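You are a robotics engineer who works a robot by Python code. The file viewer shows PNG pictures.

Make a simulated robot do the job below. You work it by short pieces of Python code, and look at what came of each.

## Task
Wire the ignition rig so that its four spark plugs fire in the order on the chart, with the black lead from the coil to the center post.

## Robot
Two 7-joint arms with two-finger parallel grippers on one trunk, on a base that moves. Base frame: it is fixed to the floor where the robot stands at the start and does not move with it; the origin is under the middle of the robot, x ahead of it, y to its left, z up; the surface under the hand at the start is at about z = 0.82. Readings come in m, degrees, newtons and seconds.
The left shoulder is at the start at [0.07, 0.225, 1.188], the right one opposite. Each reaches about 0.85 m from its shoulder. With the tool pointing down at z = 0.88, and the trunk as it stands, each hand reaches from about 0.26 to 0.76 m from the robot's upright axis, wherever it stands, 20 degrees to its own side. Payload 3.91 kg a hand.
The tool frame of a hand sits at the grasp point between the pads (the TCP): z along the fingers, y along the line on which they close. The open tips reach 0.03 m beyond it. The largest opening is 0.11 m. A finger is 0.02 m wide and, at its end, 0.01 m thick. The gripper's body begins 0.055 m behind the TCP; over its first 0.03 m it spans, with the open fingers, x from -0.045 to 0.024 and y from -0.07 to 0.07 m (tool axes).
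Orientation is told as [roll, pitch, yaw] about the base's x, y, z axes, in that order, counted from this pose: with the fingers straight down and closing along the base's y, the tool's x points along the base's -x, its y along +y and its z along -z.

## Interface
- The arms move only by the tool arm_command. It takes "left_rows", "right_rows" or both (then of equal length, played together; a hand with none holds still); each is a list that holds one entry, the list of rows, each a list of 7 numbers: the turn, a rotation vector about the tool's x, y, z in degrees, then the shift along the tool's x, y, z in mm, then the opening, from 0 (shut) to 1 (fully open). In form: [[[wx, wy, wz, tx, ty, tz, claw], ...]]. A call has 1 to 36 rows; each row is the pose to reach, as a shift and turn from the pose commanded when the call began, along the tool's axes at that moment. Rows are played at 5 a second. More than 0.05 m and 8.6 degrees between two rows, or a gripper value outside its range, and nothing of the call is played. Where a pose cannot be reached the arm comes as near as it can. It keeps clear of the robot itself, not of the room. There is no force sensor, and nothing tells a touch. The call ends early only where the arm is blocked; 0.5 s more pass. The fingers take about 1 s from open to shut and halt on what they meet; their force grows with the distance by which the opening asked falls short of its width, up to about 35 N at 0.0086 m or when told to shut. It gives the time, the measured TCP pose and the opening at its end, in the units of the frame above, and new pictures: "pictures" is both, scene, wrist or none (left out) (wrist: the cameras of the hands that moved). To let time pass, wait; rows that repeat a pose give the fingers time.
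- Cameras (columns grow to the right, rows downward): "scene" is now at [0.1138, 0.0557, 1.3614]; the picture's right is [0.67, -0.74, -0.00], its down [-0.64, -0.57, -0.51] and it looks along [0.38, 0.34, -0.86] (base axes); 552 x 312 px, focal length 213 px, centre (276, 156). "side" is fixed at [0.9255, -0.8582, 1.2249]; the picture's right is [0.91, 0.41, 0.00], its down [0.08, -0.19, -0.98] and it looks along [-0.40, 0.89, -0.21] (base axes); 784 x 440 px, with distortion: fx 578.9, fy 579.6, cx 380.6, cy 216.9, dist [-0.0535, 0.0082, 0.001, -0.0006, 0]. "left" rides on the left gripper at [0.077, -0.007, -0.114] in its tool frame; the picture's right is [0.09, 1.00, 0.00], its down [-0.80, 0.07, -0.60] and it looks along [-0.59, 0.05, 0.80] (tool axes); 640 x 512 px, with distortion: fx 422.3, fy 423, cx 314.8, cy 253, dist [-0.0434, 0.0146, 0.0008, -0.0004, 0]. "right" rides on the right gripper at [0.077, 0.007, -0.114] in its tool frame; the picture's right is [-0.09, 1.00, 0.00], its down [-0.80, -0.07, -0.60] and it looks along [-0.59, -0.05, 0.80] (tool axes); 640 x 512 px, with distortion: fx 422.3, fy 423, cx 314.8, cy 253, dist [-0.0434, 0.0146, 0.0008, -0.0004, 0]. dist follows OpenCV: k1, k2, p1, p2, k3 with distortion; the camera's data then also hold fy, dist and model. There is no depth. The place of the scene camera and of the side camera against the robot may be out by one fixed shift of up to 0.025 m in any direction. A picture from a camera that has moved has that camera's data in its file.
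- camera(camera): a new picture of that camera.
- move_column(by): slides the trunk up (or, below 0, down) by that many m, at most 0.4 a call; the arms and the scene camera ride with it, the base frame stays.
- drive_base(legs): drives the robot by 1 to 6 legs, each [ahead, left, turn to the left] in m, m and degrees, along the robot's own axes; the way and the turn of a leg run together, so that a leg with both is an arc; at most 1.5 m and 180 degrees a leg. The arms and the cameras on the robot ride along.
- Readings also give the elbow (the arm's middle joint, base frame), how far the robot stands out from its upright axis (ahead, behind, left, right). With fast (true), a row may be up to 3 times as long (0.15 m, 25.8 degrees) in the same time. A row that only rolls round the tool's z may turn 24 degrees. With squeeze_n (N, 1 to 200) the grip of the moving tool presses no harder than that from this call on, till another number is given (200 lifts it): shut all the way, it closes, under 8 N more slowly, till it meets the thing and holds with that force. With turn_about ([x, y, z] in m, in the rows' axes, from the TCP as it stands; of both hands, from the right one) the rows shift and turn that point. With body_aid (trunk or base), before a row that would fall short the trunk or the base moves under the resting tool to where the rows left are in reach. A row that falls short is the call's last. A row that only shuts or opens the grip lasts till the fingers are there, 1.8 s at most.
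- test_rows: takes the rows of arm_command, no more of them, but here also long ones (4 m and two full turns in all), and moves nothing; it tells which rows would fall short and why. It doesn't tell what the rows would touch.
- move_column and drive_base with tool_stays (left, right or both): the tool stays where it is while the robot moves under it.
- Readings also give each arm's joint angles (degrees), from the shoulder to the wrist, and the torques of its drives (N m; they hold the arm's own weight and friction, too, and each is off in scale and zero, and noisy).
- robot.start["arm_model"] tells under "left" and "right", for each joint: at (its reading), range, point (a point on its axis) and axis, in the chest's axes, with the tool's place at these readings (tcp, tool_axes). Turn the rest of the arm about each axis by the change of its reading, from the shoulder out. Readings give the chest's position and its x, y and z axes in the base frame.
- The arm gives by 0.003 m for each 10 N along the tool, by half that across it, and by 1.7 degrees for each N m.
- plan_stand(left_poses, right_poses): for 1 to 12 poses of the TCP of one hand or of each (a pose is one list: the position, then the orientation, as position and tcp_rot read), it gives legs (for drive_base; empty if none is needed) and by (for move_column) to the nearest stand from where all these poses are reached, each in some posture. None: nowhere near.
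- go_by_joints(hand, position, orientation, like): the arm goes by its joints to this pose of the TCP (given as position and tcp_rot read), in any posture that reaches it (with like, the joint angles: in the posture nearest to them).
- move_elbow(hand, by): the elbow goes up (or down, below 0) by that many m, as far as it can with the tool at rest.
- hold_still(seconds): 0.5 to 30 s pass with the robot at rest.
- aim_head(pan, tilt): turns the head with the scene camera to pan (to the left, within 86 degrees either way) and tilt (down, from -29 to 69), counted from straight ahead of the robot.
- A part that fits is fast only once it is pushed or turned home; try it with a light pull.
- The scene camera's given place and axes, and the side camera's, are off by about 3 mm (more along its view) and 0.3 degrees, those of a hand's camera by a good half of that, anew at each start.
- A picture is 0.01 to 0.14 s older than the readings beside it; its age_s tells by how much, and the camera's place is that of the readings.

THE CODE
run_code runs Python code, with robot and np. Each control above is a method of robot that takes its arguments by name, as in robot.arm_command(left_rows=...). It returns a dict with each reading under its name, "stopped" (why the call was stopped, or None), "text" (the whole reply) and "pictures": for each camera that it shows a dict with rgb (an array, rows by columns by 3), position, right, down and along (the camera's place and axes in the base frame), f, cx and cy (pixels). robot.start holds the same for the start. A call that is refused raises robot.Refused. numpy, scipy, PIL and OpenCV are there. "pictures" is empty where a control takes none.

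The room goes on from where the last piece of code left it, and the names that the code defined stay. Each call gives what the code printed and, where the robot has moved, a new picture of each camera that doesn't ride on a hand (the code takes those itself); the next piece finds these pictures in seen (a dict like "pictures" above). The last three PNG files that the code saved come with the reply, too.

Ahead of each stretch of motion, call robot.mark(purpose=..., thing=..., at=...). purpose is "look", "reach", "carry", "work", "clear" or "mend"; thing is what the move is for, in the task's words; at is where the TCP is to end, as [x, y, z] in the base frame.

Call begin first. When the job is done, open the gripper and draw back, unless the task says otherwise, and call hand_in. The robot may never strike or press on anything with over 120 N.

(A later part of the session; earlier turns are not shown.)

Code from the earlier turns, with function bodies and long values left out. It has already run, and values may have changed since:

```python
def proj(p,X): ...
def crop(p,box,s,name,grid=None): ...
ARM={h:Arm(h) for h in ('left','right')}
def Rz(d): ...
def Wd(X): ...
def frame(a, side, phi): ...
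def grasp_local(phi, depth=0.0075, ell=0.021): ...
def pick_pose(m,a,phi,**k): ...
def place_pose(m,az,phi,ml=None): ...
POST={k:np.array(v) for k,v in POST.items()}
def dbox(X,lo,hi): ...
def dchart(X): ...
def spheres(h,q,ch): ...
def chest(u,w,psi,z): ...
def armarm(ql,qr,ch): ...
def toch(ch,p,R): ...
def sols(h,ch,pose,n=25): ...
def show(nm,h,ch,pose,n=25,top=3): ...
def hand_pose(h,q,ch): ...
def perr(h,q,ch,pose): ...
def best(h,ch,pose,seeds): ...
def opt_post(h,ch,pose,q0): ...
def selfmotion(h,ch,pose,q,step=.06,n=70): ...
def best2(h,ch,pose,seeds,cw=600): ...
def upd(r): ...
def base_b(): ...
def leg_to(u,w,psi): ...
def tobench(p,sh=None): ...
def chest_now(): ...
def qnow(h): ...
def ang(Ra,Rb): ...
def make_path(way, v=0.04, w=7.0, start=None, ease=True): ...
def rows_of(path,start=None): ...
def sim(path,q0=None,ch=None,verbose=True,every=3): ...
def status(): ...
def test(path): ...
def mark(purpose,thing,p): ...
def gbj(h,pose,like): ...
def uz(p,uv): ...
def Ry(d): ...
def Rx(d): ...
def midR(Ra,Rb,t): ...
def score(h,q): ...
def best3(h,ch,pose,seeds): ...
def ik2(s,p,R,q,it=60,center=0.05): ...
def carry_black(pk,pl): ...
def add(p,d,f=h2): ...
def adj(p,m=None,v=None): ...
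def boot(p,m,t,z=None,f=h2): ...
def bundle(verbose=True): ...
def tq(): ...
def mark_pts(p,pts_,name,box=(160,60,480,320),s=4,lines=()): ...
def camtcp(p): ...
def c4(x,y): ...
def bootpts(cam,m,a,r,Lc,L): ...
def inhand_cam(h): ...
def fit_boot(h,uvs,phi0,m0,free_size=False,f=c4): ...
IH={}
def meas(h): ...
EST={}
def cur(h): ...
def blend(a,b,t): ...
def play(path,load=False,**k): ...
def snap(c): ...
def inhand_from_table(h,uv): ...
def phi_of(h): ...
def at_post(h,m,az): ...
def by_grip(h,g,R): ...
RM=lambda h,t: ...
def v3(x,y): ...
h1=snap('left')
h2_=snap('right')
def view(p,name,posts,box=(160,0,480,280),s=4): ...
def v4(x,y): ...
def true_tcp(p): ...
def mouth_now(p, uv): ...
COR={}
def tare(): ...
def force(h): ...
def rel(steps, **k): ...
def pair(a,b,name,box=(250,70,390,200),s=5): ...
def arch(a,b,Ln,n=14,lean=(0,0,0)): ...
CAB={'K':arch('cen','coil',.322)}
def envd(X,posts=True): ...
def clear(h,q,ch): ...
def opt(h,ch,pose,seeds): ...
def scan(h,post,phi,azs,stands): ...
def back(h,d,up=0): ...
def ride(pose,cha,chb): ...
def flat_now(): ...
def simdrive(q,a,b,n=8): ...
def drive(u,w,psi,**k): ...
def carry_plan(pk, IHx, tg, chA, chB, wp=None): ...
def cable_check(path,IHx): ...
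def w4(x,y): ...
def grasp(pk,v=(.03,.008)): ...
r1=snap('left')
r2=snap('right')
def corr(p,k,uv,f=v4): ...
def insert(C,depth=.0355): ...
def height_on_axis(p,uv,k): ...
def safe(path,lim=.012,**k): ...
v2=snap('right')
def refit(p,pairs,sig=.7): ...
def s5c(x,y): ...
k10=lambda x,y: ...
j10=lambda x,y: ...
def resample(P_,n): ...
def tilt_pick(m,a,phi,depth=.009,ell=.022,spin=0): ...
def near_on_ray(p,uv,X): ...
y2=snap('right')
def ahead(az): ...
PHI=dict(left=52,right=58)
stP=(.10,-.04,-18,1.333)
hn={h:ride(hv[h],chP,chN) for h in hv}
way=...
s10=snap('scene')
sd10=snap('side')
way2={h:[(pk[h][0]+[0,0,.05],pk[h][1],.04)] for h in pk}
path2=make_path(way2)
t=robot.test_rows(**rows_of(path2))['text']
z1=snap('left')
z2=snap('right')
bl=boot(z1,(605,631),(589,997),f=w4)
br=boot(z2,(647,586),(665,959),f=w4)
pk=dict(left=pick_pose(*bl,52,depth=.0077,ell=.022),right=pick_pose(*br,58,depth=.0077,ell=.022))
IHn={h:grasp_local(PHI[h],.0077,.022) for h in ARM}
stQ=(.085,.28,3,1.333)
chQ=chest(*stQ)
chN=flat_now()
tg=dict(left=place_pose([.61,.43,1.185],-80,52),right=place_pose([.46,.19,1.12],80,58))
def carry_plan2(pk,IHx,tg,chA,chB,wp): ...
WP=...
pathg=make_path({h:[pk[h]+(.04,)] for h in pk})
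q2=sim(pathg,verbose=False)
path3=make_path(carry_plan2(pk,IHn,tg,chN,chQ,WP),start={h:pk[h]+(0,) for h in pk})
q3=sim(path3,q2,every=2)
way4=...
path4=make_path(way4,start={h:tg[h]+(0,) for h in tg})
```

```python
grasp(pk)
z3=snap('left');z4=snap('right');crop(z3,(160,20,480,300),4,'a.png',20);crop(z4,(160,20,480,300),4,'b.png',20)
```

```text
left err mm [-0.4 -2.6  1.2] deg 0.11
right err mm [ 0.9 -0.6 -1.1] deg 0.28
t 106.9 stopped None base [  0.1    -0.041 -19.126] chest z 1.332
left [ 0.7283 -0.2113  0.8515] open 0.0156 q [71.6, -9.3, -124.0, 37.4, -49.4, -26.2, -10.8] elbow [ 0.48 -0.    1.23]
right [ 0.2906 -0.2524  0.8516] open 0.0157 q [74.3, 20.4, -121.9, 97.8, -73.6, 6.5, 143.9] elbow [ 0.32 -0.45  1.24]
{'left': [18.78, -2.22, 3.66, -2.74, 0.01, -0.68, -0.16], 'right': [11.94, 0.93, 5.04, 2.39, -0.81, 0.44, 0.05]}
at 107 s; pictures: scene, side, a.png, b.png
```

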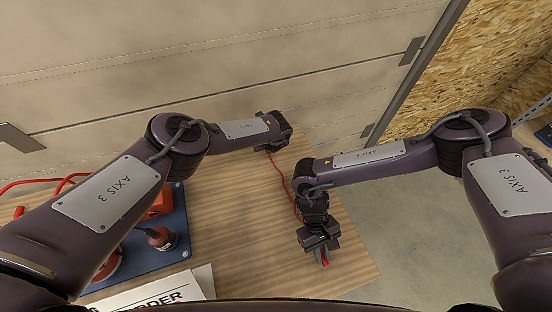

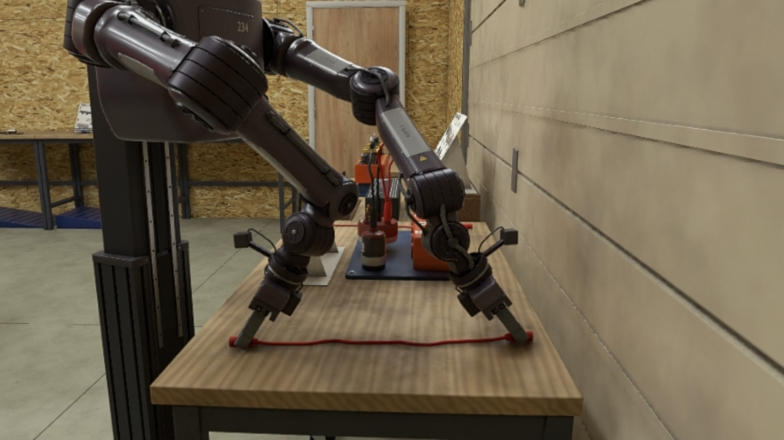

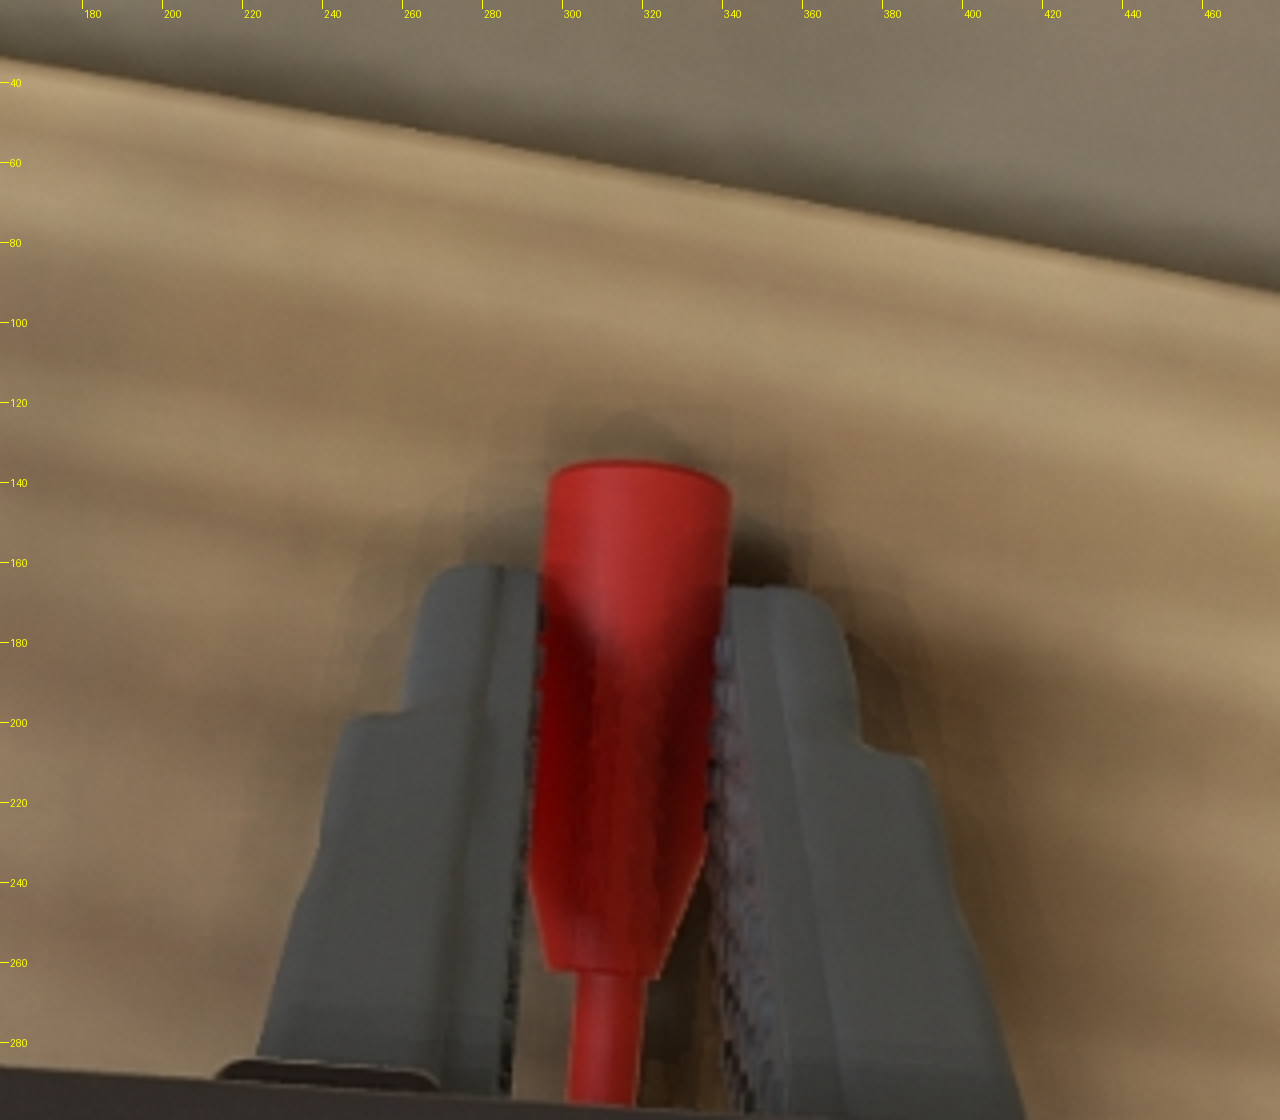

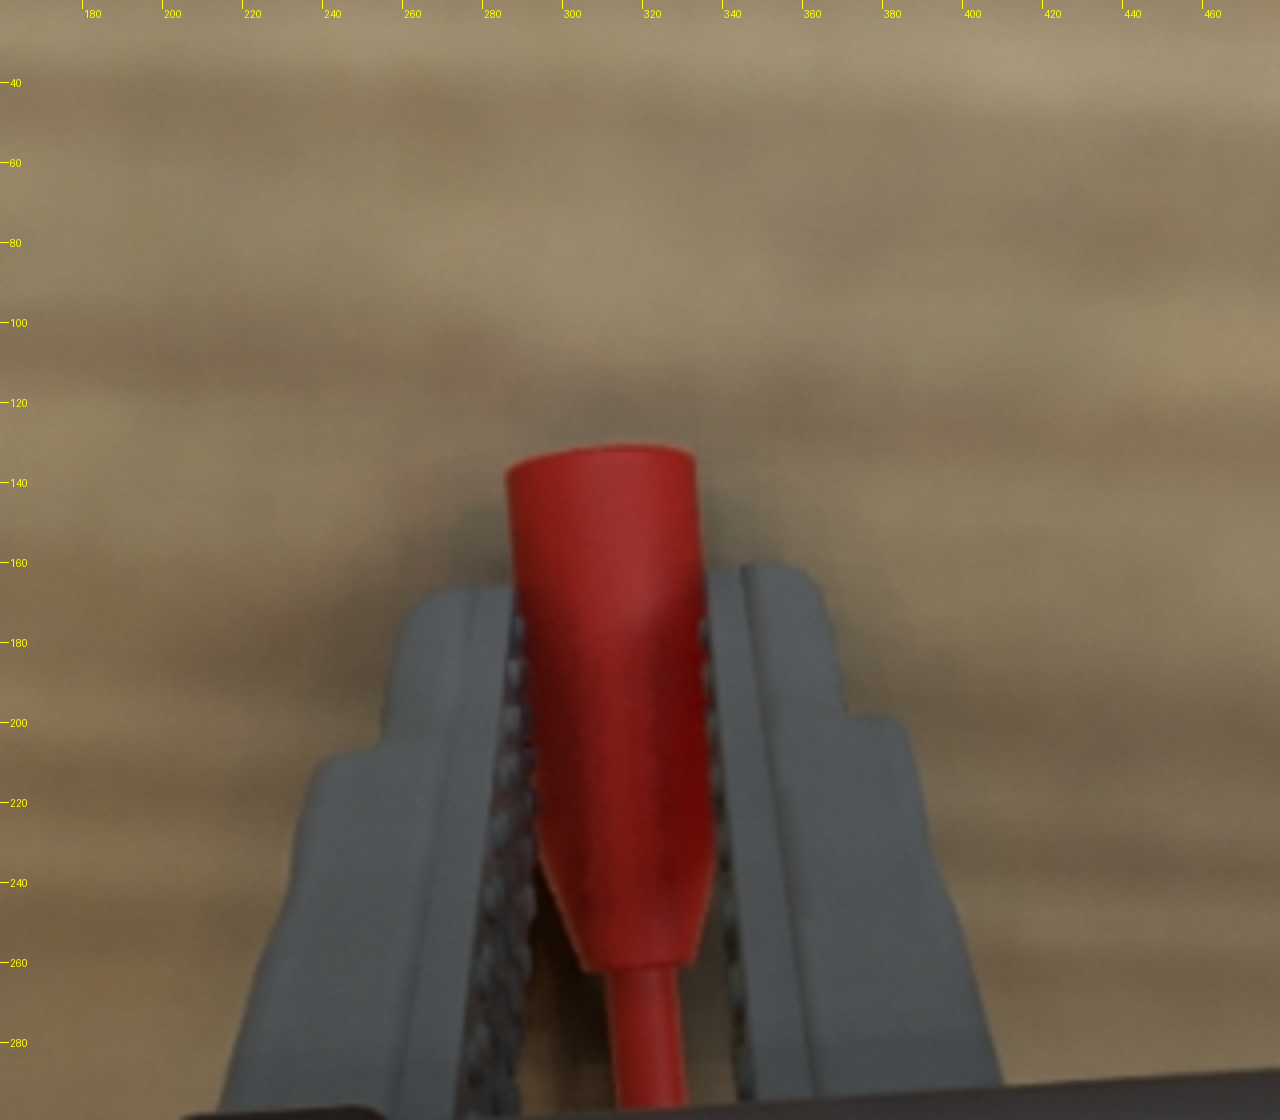

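```python
IH['left']=inhand_from_table('left',w4(640,490));IH['right']=inhand_from_table('right',w4(601,466))
stQ=(.075,.28,3,1.333);chQ=chest(*stQ);chN=flat_now();pkn={h:cur(h) for h in ARM}
tg=dict(left=at_post('left',[.605,.43,1.185],-80),right=at_post('right',[.45,.20,1.115],82))
path3=make_path(carry_plan2(pkn,IH,tg,chN,chQ,WP));cable_check(path3,IH)
mark('carry','red lead for plug 2',at_post('left',POST['p2'],-80)[0])
safe(path3)
simdrive({h:qnow(h) for h in ARM},base_b()+(1.333,),stQ,14)
for t in np.linspace(0,1,7):
    ch=chest(*(np.array(base_b()+(1.333,))*(1-t)+np.array(stQ)*t));print([ (lambda p,R:p+R@IH[h][0])(*ride(cur(h),flat_now(),ch)).round(3) for h in ARM])
```

```text
left mouth in hand [ 0.0145 -0.      0.0399] phi 52.0
right mouth in hand [ 0.0176 -0.      0.0377] phi 58.0
tail distance [0.41 0.39 0.38 0.36 0.35 0.34 0.33 0.32 0.32 0.31 0.31 0.3  0.3  0.3
 0.29 0.29 0.29]
least clearance 0.053 ('left', 7, 'wall')
left err mm [-1.3  1.   1. ] deg 0.38
right err mm [-1.2 -0.2 -0.3] deg 0.23
t 111.2 stopped None base [  0.1    -0.041 -19.126] chest z 1.335
left [ 0.6515 -0.0794  1.2202] open 0.0157 q [79.3, 57.5, -63.8, 95.7, -67.4, 31.5, 54.5] elbow [0.48 0.32 1.31]
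right [ 0.4051 -0.2761  1.1487] open 0.0157 q [97.3, 90.1, -107.3, 137.4, -32.2, 22.0, 65.4] elbow [ 0.02 -0.57  1.33]
{'left': [15.03, 1.43, 8.8, 0.65, 1.26, 0.24, -0.06], 'right': [5.63, -0.64, 6.57, 0.56, 1.75, 0.35, -0.03]}
drive {'left': (np.float64(0.075), 'cableB', np.float64(0.46)), 'right': (np.float64(0.117), 'cableK', np.float64(1.0))}
[array([ 0.647, -0.101,  1.182]), array([ 0.417, -0.257,  1.112])]
[array([ 0.645, -0.013,  1.182]), array([ 0.426, -0.182,  1.112])]
[array([0.642, 0.076, 1.182]), array([ 0.433, -0.107,  1.112])]
[array([0.636, 0.165, 1.182]), array([ 0.44 , -0.031,  1.112])]
[array([0.628, 0.254, 1.182]), array([0.445, 0.045, 1.112])]
[array([0.617, 0.342, 1.182]), array([0.448, 0.122, 1.112])]
[array([0.604, 0.43 , 1.182]), array([0.45 , 0.2  , 1.112])]
at 111 s; pictures: scene, side
```

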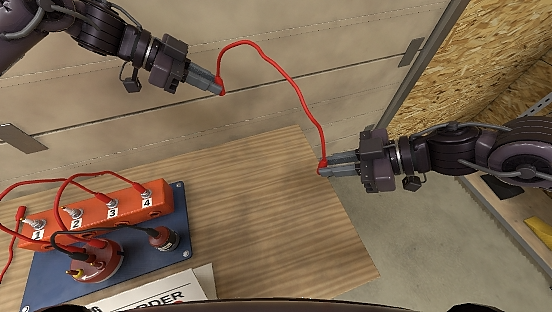

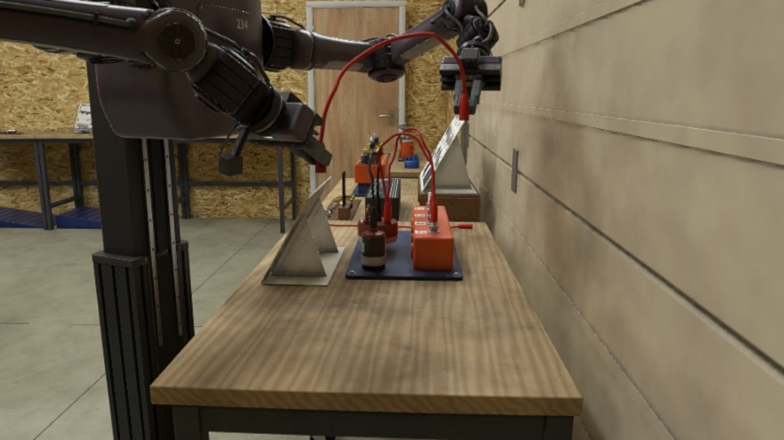

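```python
sA=snap('scene');sdA=snap('side')
drive(.062,.28,3)
sB=snap('scene');sdB=snap('side');crop(sB,(170,60,430,280),5,'a.png',10);crop(sdA,(340,110,460,240),8,'b.png',10);crop(sA,(0,160,200,300),6,'c.png',10)
```

```text
t 113.9 stopped None base [0.055 0.267 4.374] chest z 1.336
left [0.5767 0.4476 1.2216] open 0.0157 q [79.2, 57.6, -63.7, 95.8, -67.4, 31.5, 54.6] elbow [0.27 0.75 1.31]
right [0.4278 0.1709 1.1472] open 0.0157 q [97.3, 90.1, -107.3, 137.4, -32.2, 21.9, 65.4] elbow [ 0.18 -0.25  1.33]
at 114 s; pictures: scene, side, a.png, b.png, c.png
```

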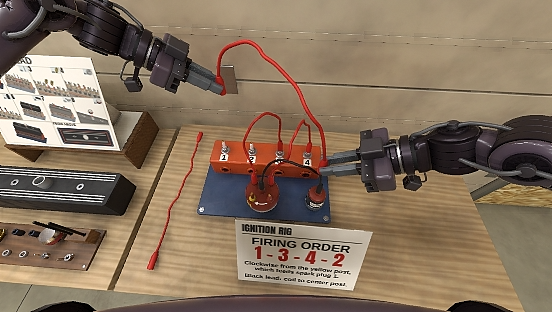

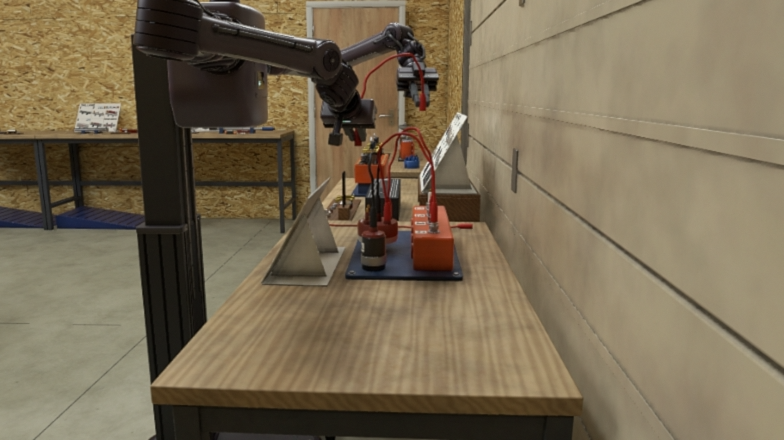

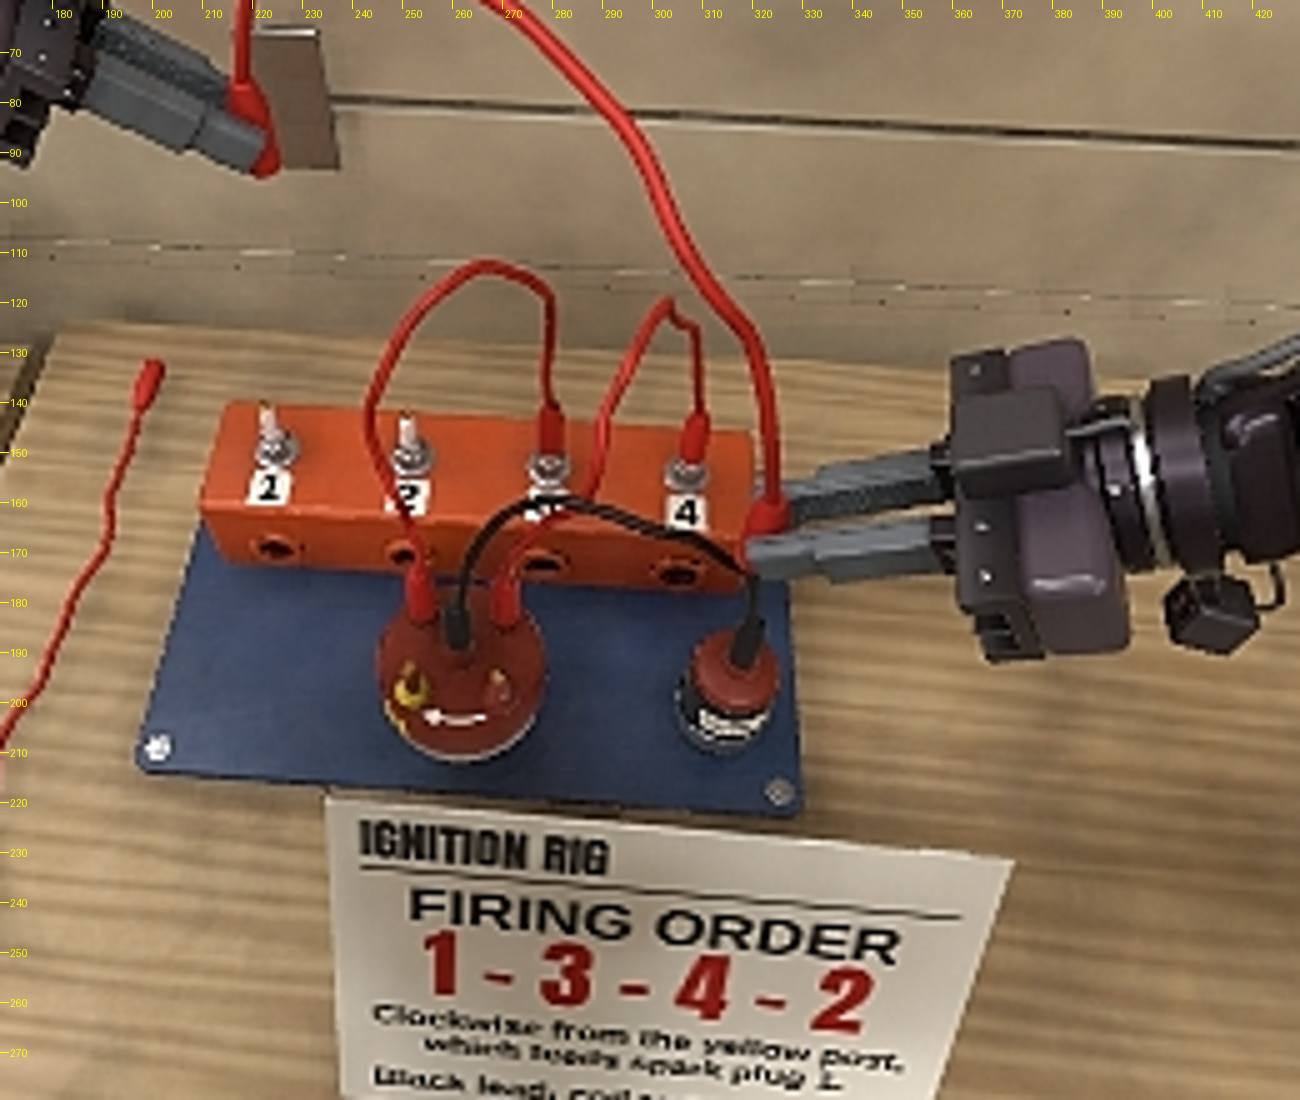

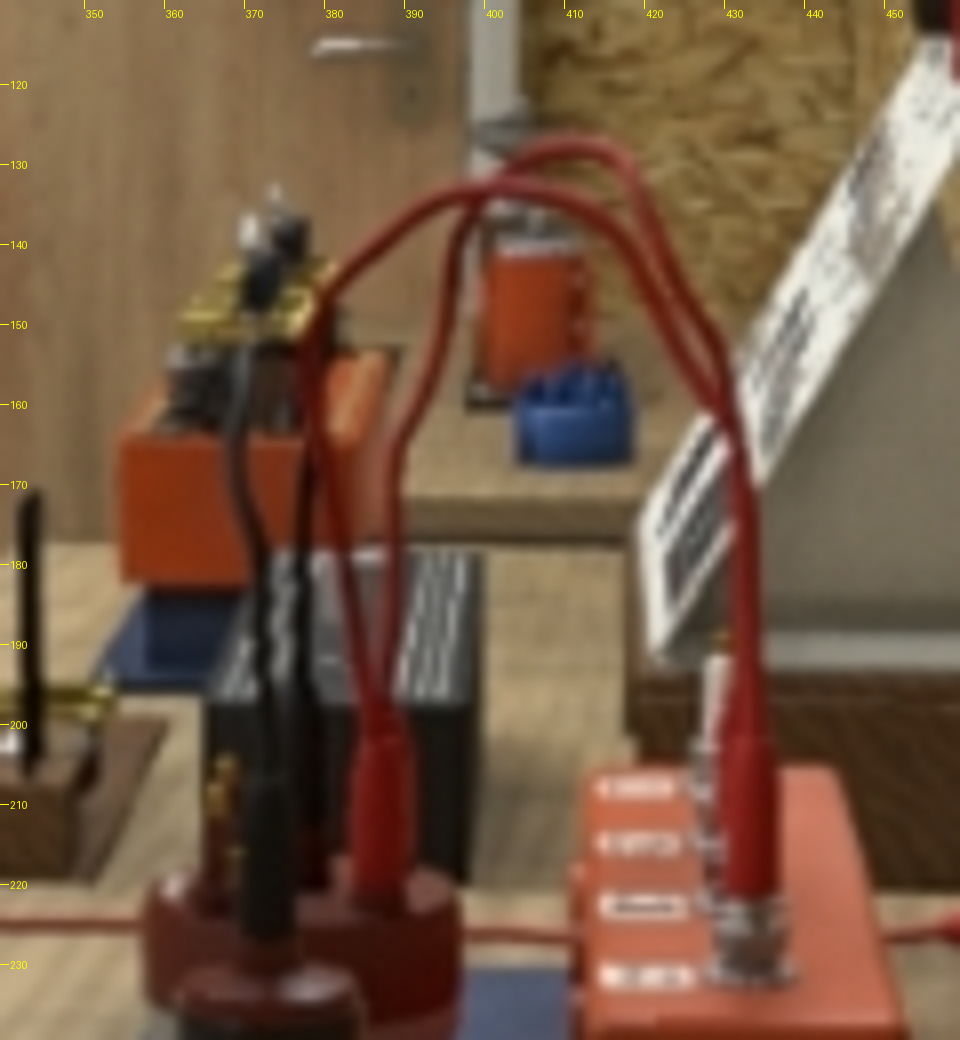

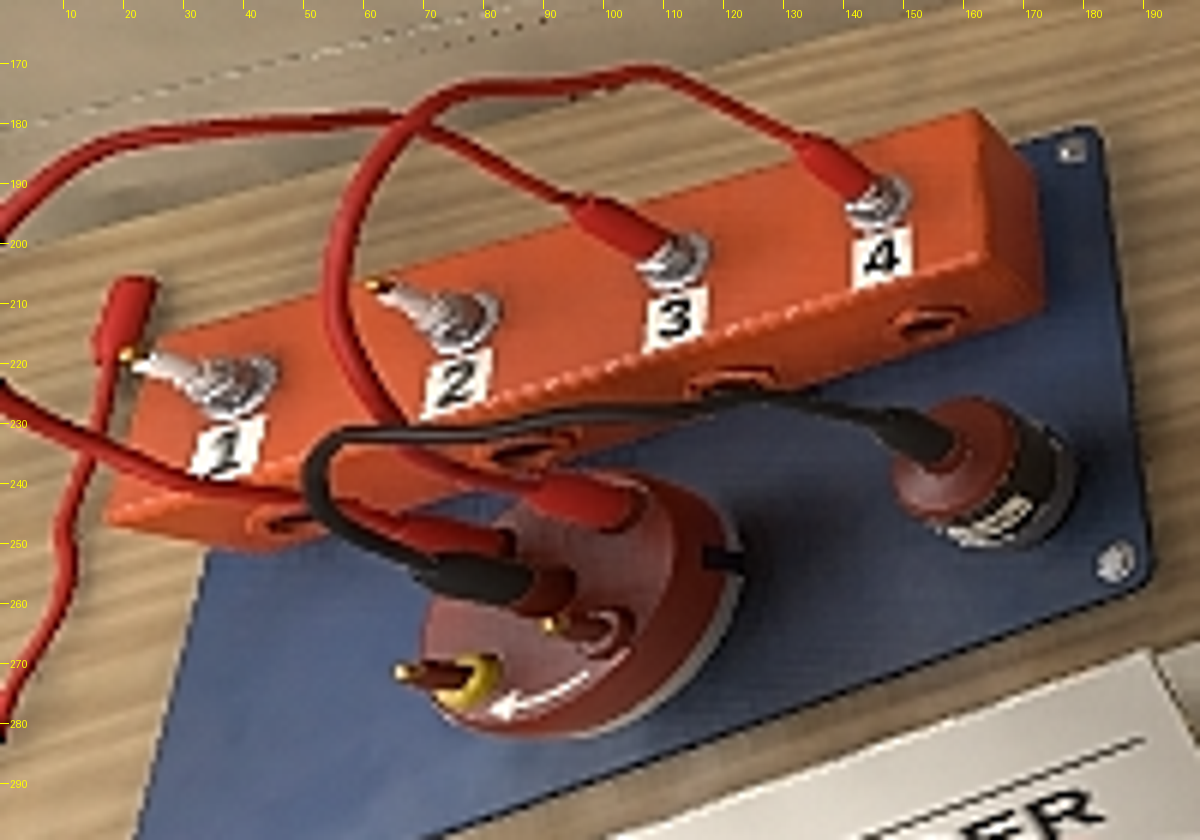

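```python
CAB['K']=CAB['K']+np.outer(np.clip((CAB['K'][:,2]-.98)/.1,0,1),[-.008,0,0])
AZ=dict(left=-80,right=78);TG=dict(left='p2',right='FR')
way=dict(left=[at_post('left',[.60,.42,1.12],-79),at_post('left',[.608,.395,1.03],-80),at_post('left',POST['p2']+[0,0,.011],-80)],
 right=[at_post('right',[.413,.27,1.06],83),at_post('right',[.418,.298,.988],82),at_post('right',POST['FR']+[0,0,.011],78)])
way={h:[x+(0,) for x in way[h]] for h in way}
path=make_path(way,v=[.03,.025,.015]);sim(path,every=1);test(path)
```

```text
0 l [ 80  57 -67  94 -65  32  53] e0 0.165 cableB r [  94   86 -107  138  -29   17   66] e0 0.099 cableK aa 0.336
 1 l [ 79  56 -70  92 -63  32  52] e0 0.152 cableB r [  90   80 -108  138  -25   11   67] e0 0.068 cableK aa 0.311
 2 l [ 78  55 -73  91 -60  31  51] e0 0.141 cableB r [  85   74 -108  137  -21    6   66] e0 0.042 cableK aa 0.291
 3 l [ 77  54 -75  90 -57  30  49] e0 0.129 cableB r [  81   70 -108  135  -19    3   64] e0 0.020 cableK aa 0.276
 4 l [ 75  53 -77  88 -55  30  48] e0 0.116 cableB r [  76   67 -107  132  -16    0   61] e0 -0.001 cableK aa 0.261
 5 l [ 73  51 -79  86 -52  29  46] e0 0.105 cableB r [  72   64 -107  129  -14   -1   59] e0 -0.011 cableK aa 0.246
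 6 l [ 72  49 -80  85 -50  28  45] e0 0.097 cableB r [  69   62 -106  127  -12   -1   57] e0 -0.010 cableK aa 0.235
 7 l [ 70  48 -81  84 -48  28  44] e0 0.092 cableB r [  66   60 -106  125  -11   -3   56] e0 -0.005 cableK aa 0.226
 8 l [ 69  47 -82  82 -47  27  43] e0 0.084 p1 r [  63   59 -104  122  -10   -3   55] e0 0.000 cableK aa 0.217
 9 l [ 68  46 -82  81 -46  27  43] e0 0.071 p1 r [  61   57 -103  120   -9   -4   55] e0 0.004 cableK aa 0.209
10 l [ 67  46 -83  81 -45  27  42] e0 0.067 p1 r [  60   57 -102  120   -9   -4   55] e0 0.005 cableK aa 0.207
N 11 {'left': (np.float64(0.067), 'p1', 10), 'right': (np.float64(-0.011), 'cableK', 5)} armarm 0.207
every row is in reach
at 114 s; pictures: scene, side
```

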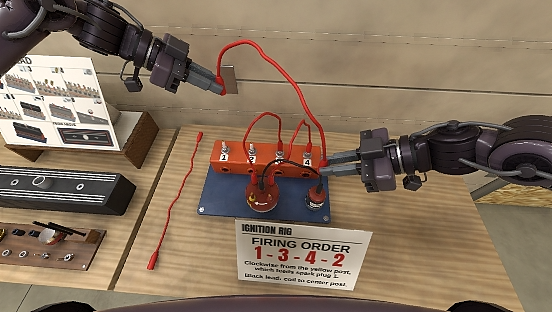

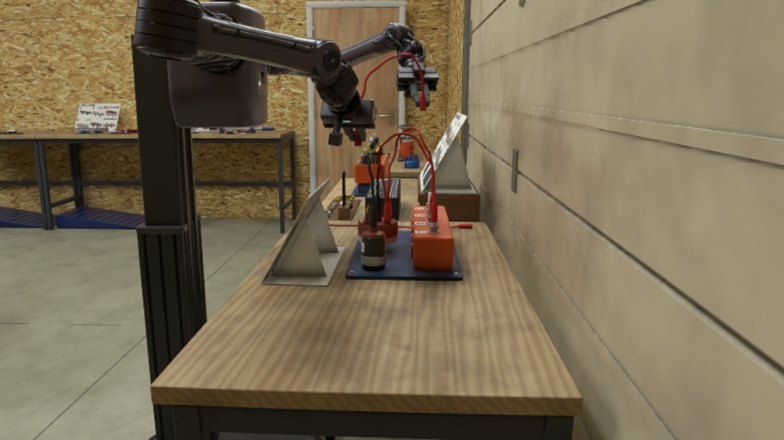

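```python
way['right']=[x+(0,) for x in(at_post('right',[.403,.265,1.06],83),at_post('right',[.411,.296,.992],82),at_post('right',POST['FR']+[0,0,.011],78))]
path=make_path(way,v=[.03,.025,.015])
def chartgap(path,h='right'):
    q=qnow(h);ch=chest_now();out=[]
    for x in path[h]:
        q,e=ARM[h].ik(*toch(ch,x[0],x[1]),q,it=14,center=.03);S_,_=spheres(h,q,ch);out.append((dchart(S_[:,:3])-S_[:,3]).min())
    print('chart gap',np.round(out,3));return min(out)
assert chartgap(path)>.01
safe(path,-.008)
A1=snap('left');A2=snap('right');view(A1,'a.png',['p2','p1']);view(A2,'b.png',['FR','FL'])
sC=snap('scene');crop(sC,(170,60,430,280),5,'c.png',10)
```

```text
chart gap [0.113 0.09  0.071 0.055 0.04  0.03  0.028 0.023 0.019 0.022 0.025]
least clearance -0.004 ('right', 6, 'cableK')
left err mm [1.2 0.  0.2] deg 0.16
right err mm [ 2.3 -3.1 -0.3] deg 0.14
t 117.3 stopped None base [0.055 0.267 4.374] chest z 1.336
left [0.6043 0.4047 1.0122] open 0.0156 q [61.7, 45.2, -73.4, 80.5, -51.3, 23.6, 38.4] elbow [0.3  0.71 1.24]
right [0.4375 0.2851 0.9872] open 0.0157 q [72.4, 55.6, -117.0, 120.3, -1.7, -3.2, 57.9] elbow [ 0.33 -0.18  1.27]
{'left': [16.94, 2.93, 8.3, 2.73, 0.89, 0.52, -0.11], 'right': [9.69, 3.11, 7.04, 3.58, 1.83, 0.39, 0.02]}
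at 117 s; pictures: scene, side, a.png, b.png, c.png
```

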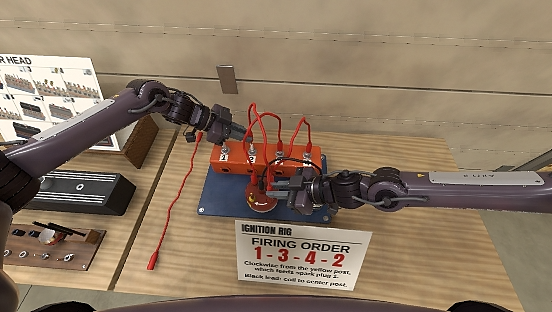

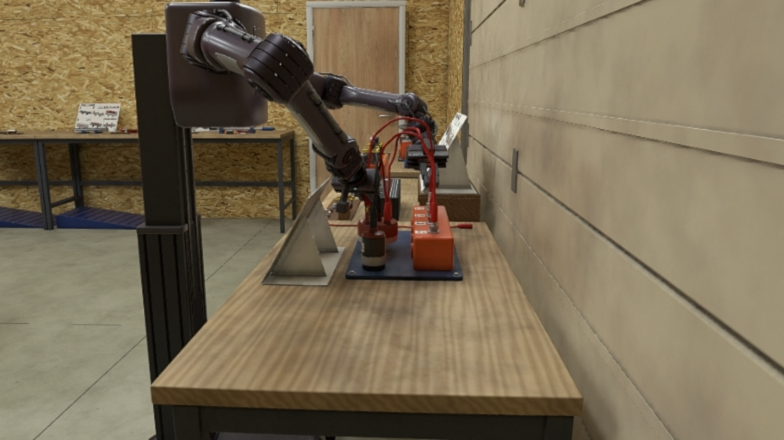

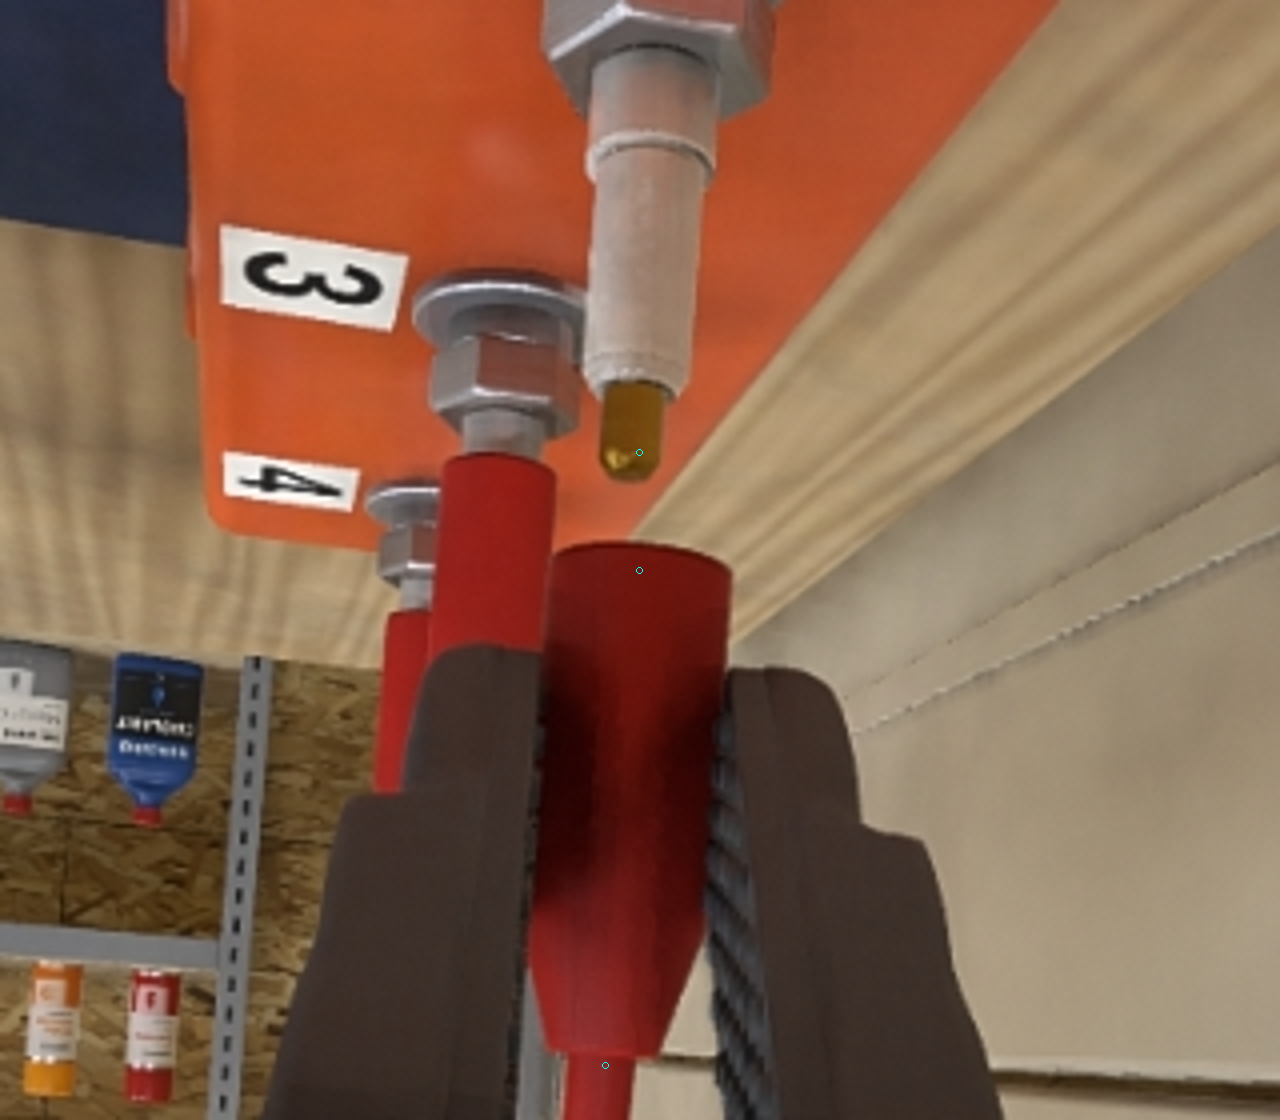

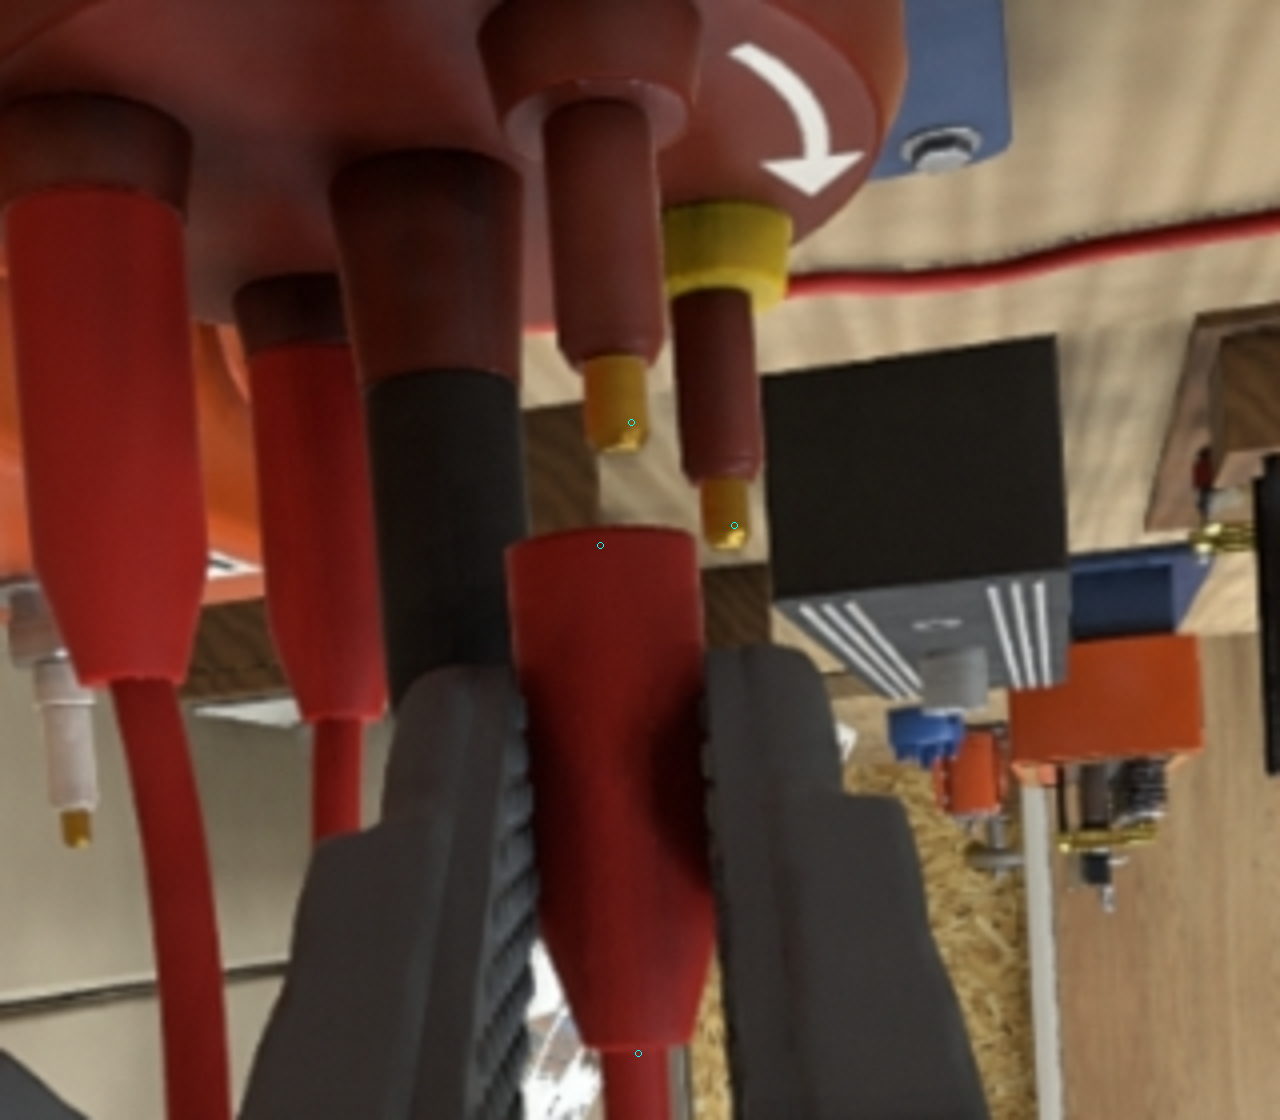

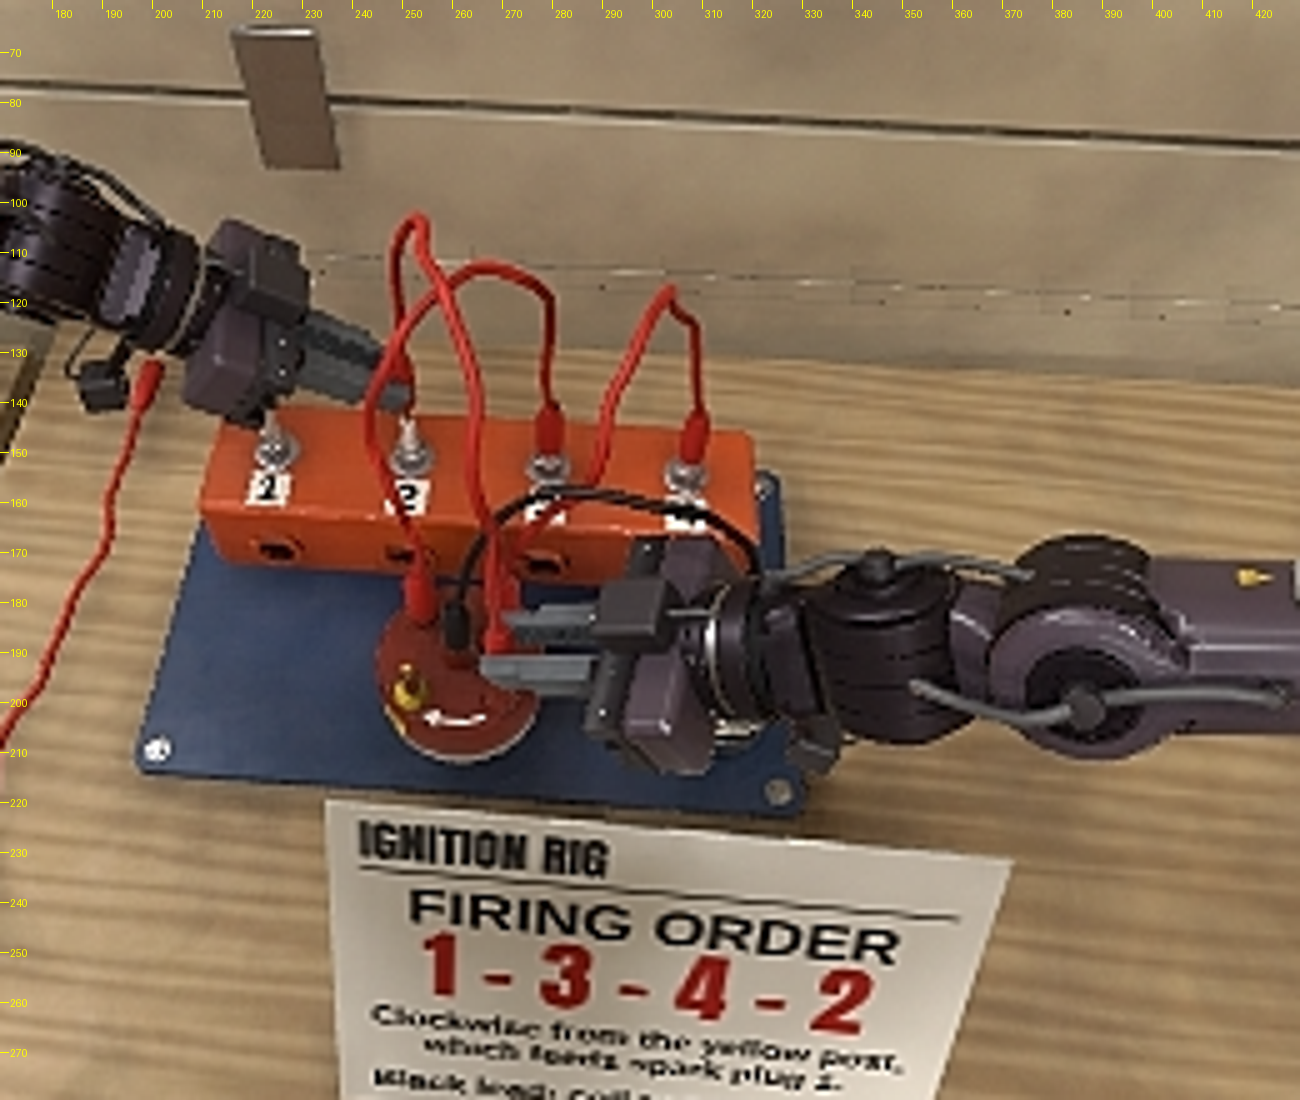

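```python
add(A1,dict(p2=(631,450)),v4);add(A2,dict(FR=(618,422),FL=(726,526),p1=(77,834)),v4)
MOUNT,V,XB=bundle(False)
for k in POST: POST[k]=XB[k].copy()
corr(A1,'p2',(641,570));corr(A2,'FR',(601,546))
def depth_of(p,k):
    q=adj(p,None,V[p['id']]);return (POST[k]-q['position'])@q['along']
def width(p,k,dz,half=22):
    # width in px of the post's shaft, by edge gradient
    q=adj(p,None,V[p['id']]);u,v=proj(q,POST[k]+[0,0,dz]);d=(POST[k]+[0,0,dz]-q['position'])@q['along']
    im=p['rgb'].astype(float);from scipy.ndimage import map_coordinates,gaussian_filter1d
    xs=np.arange(-half,half,.05);row=np.mean([[map_coordinates(im[...,c],[np.full_like(xs,v+dv),u+xs],order=3) for c in range(3)] for dv in(-1,0,1)],0)
    g=np.linalg.norm(gaussian_filter1d(row,10,order=1,axis=1),axis=0);r=.0032*422/d
    i=np.argmax(g*(np.abs(xs+r)<2.5));j=np.argmax(g*(np.abs(xs-r)<2.5));w_=xs[j]-xs[i];print(p['cam'],k,'depth',round(d,4),'brass px',round(w_,2),'mm',round(w_*d/422*1000,2))
for p,k in((h2_,'coil'),(r2,'p3'),(v2,'p4'),(y2,'BR'),(A2,'FR'),(h1,'cen'),(r1,'BL'),(A1,'p2')): width(p,k,-.002)
```

```text
left post-mouth mm [ -1.6  -0.4 -11.5] axis [-0.0017  0.0003 -1.    ] ml shift [-0.   0.1 -0. ] view shift [0.5 0.1 0.1]
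right post-mouth mm [ -1.9   2.6 -11.6] axis [ 0.0019  0.003  -1.    ] ml shift [-0.  0. -0.] view shift [-0.7  0.4  0. ]
right coil depth 0.142 brass px 18.0 mm 6.06
right p3 depth 0.1572 brass px 15.6 mm 5.81
right p4 depth 0.1545 brass px 15.9 mm 5.82
right BR depth 0.1539 brass px 16.4 mm 5.98
right FR depth 0.1557 brass px 15.75 mm 5.81
left cen depth 0.152 brass px 18.05 mm 6.5
left BL depth 0.1609 brass px 15.85 mm 6.04
left p2 depth 0.1599 brass px 15.45 mm 5.85
at 117 s; pictures: none, as the robot has not moved
```

```python
import inspect
print(COR, AZ)
for h in ('left','right'):
    print(h, cur(h))
```

```text
{'left': array([-0.0016, -0.0004, -0.0115]), 'right': array([-0.0019,  0.0026, -0.0116])} {'left': -80, 'right': 78}
left (array([0.6043, 0.4047, 1.0122]), array([[-0.1073,  0.9849,  0.1359],
       [ 0.607 ,  0.1731, -0.7756],
       [-0.7874, -0.0008, -0.6165]]))
right (array([0.4375, 0.2851, 0.9872]), array([[-0.1102, -0.9781,  0.1765],
       [-0.5181,  0.2081,  0.8296],
       [-0.8482, -0.    , -0.5297]]))
at 117 s; pictures: none, as the robot has not moved
```

```python
mark('work','press the boots of the red lead onto plug 2 and the front right cap post',cur('right')[0]+COR['right']+[0,0,-.036])
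insert({h: COR[h]-.0007*ahead(AZ[h]) for h in ('left','right')}, .036)
pl=snap('left');pr=snap('right')
view(pl,'a.png',['p2']);view(pr,'b.png',['FR'])
```

```text
left err mm [1.  0.1 7.8] deg 0.91
right err mm [ 1.1 -0.6  8.3] deg 1.33
t 119.2 stopped None base [0.055 0.266 4.374] chest z 1.334
left [0.6026 0.405  0.9647] open 0.0156 q [59.9, 43.0, -77.2, 75.4, -46.8, 26.1, 35.2] elbow [0.3  0.7  1.22]
right [0.4354 0.287  0.9396] open 0.0157 q [68.3, 51.5, -119.4, 114.1, 4.4, -1.1, 54.9] elbow [ 0.34 -0.16  1.25]
{'left': [11.33, 3.08, 2.53, -0.45, -0.34, -1.63, -0.16], 'right': [5.9, 1.81, 1.24, 1.21, -1.62, -0.63, 0.02]}
left force by hand N [  2.8  -0.4 -15.6]
right force by hand N [ -1.9   4.4 -17.2]
at 119 s; pictures: scene, side, a.png, b.png
```

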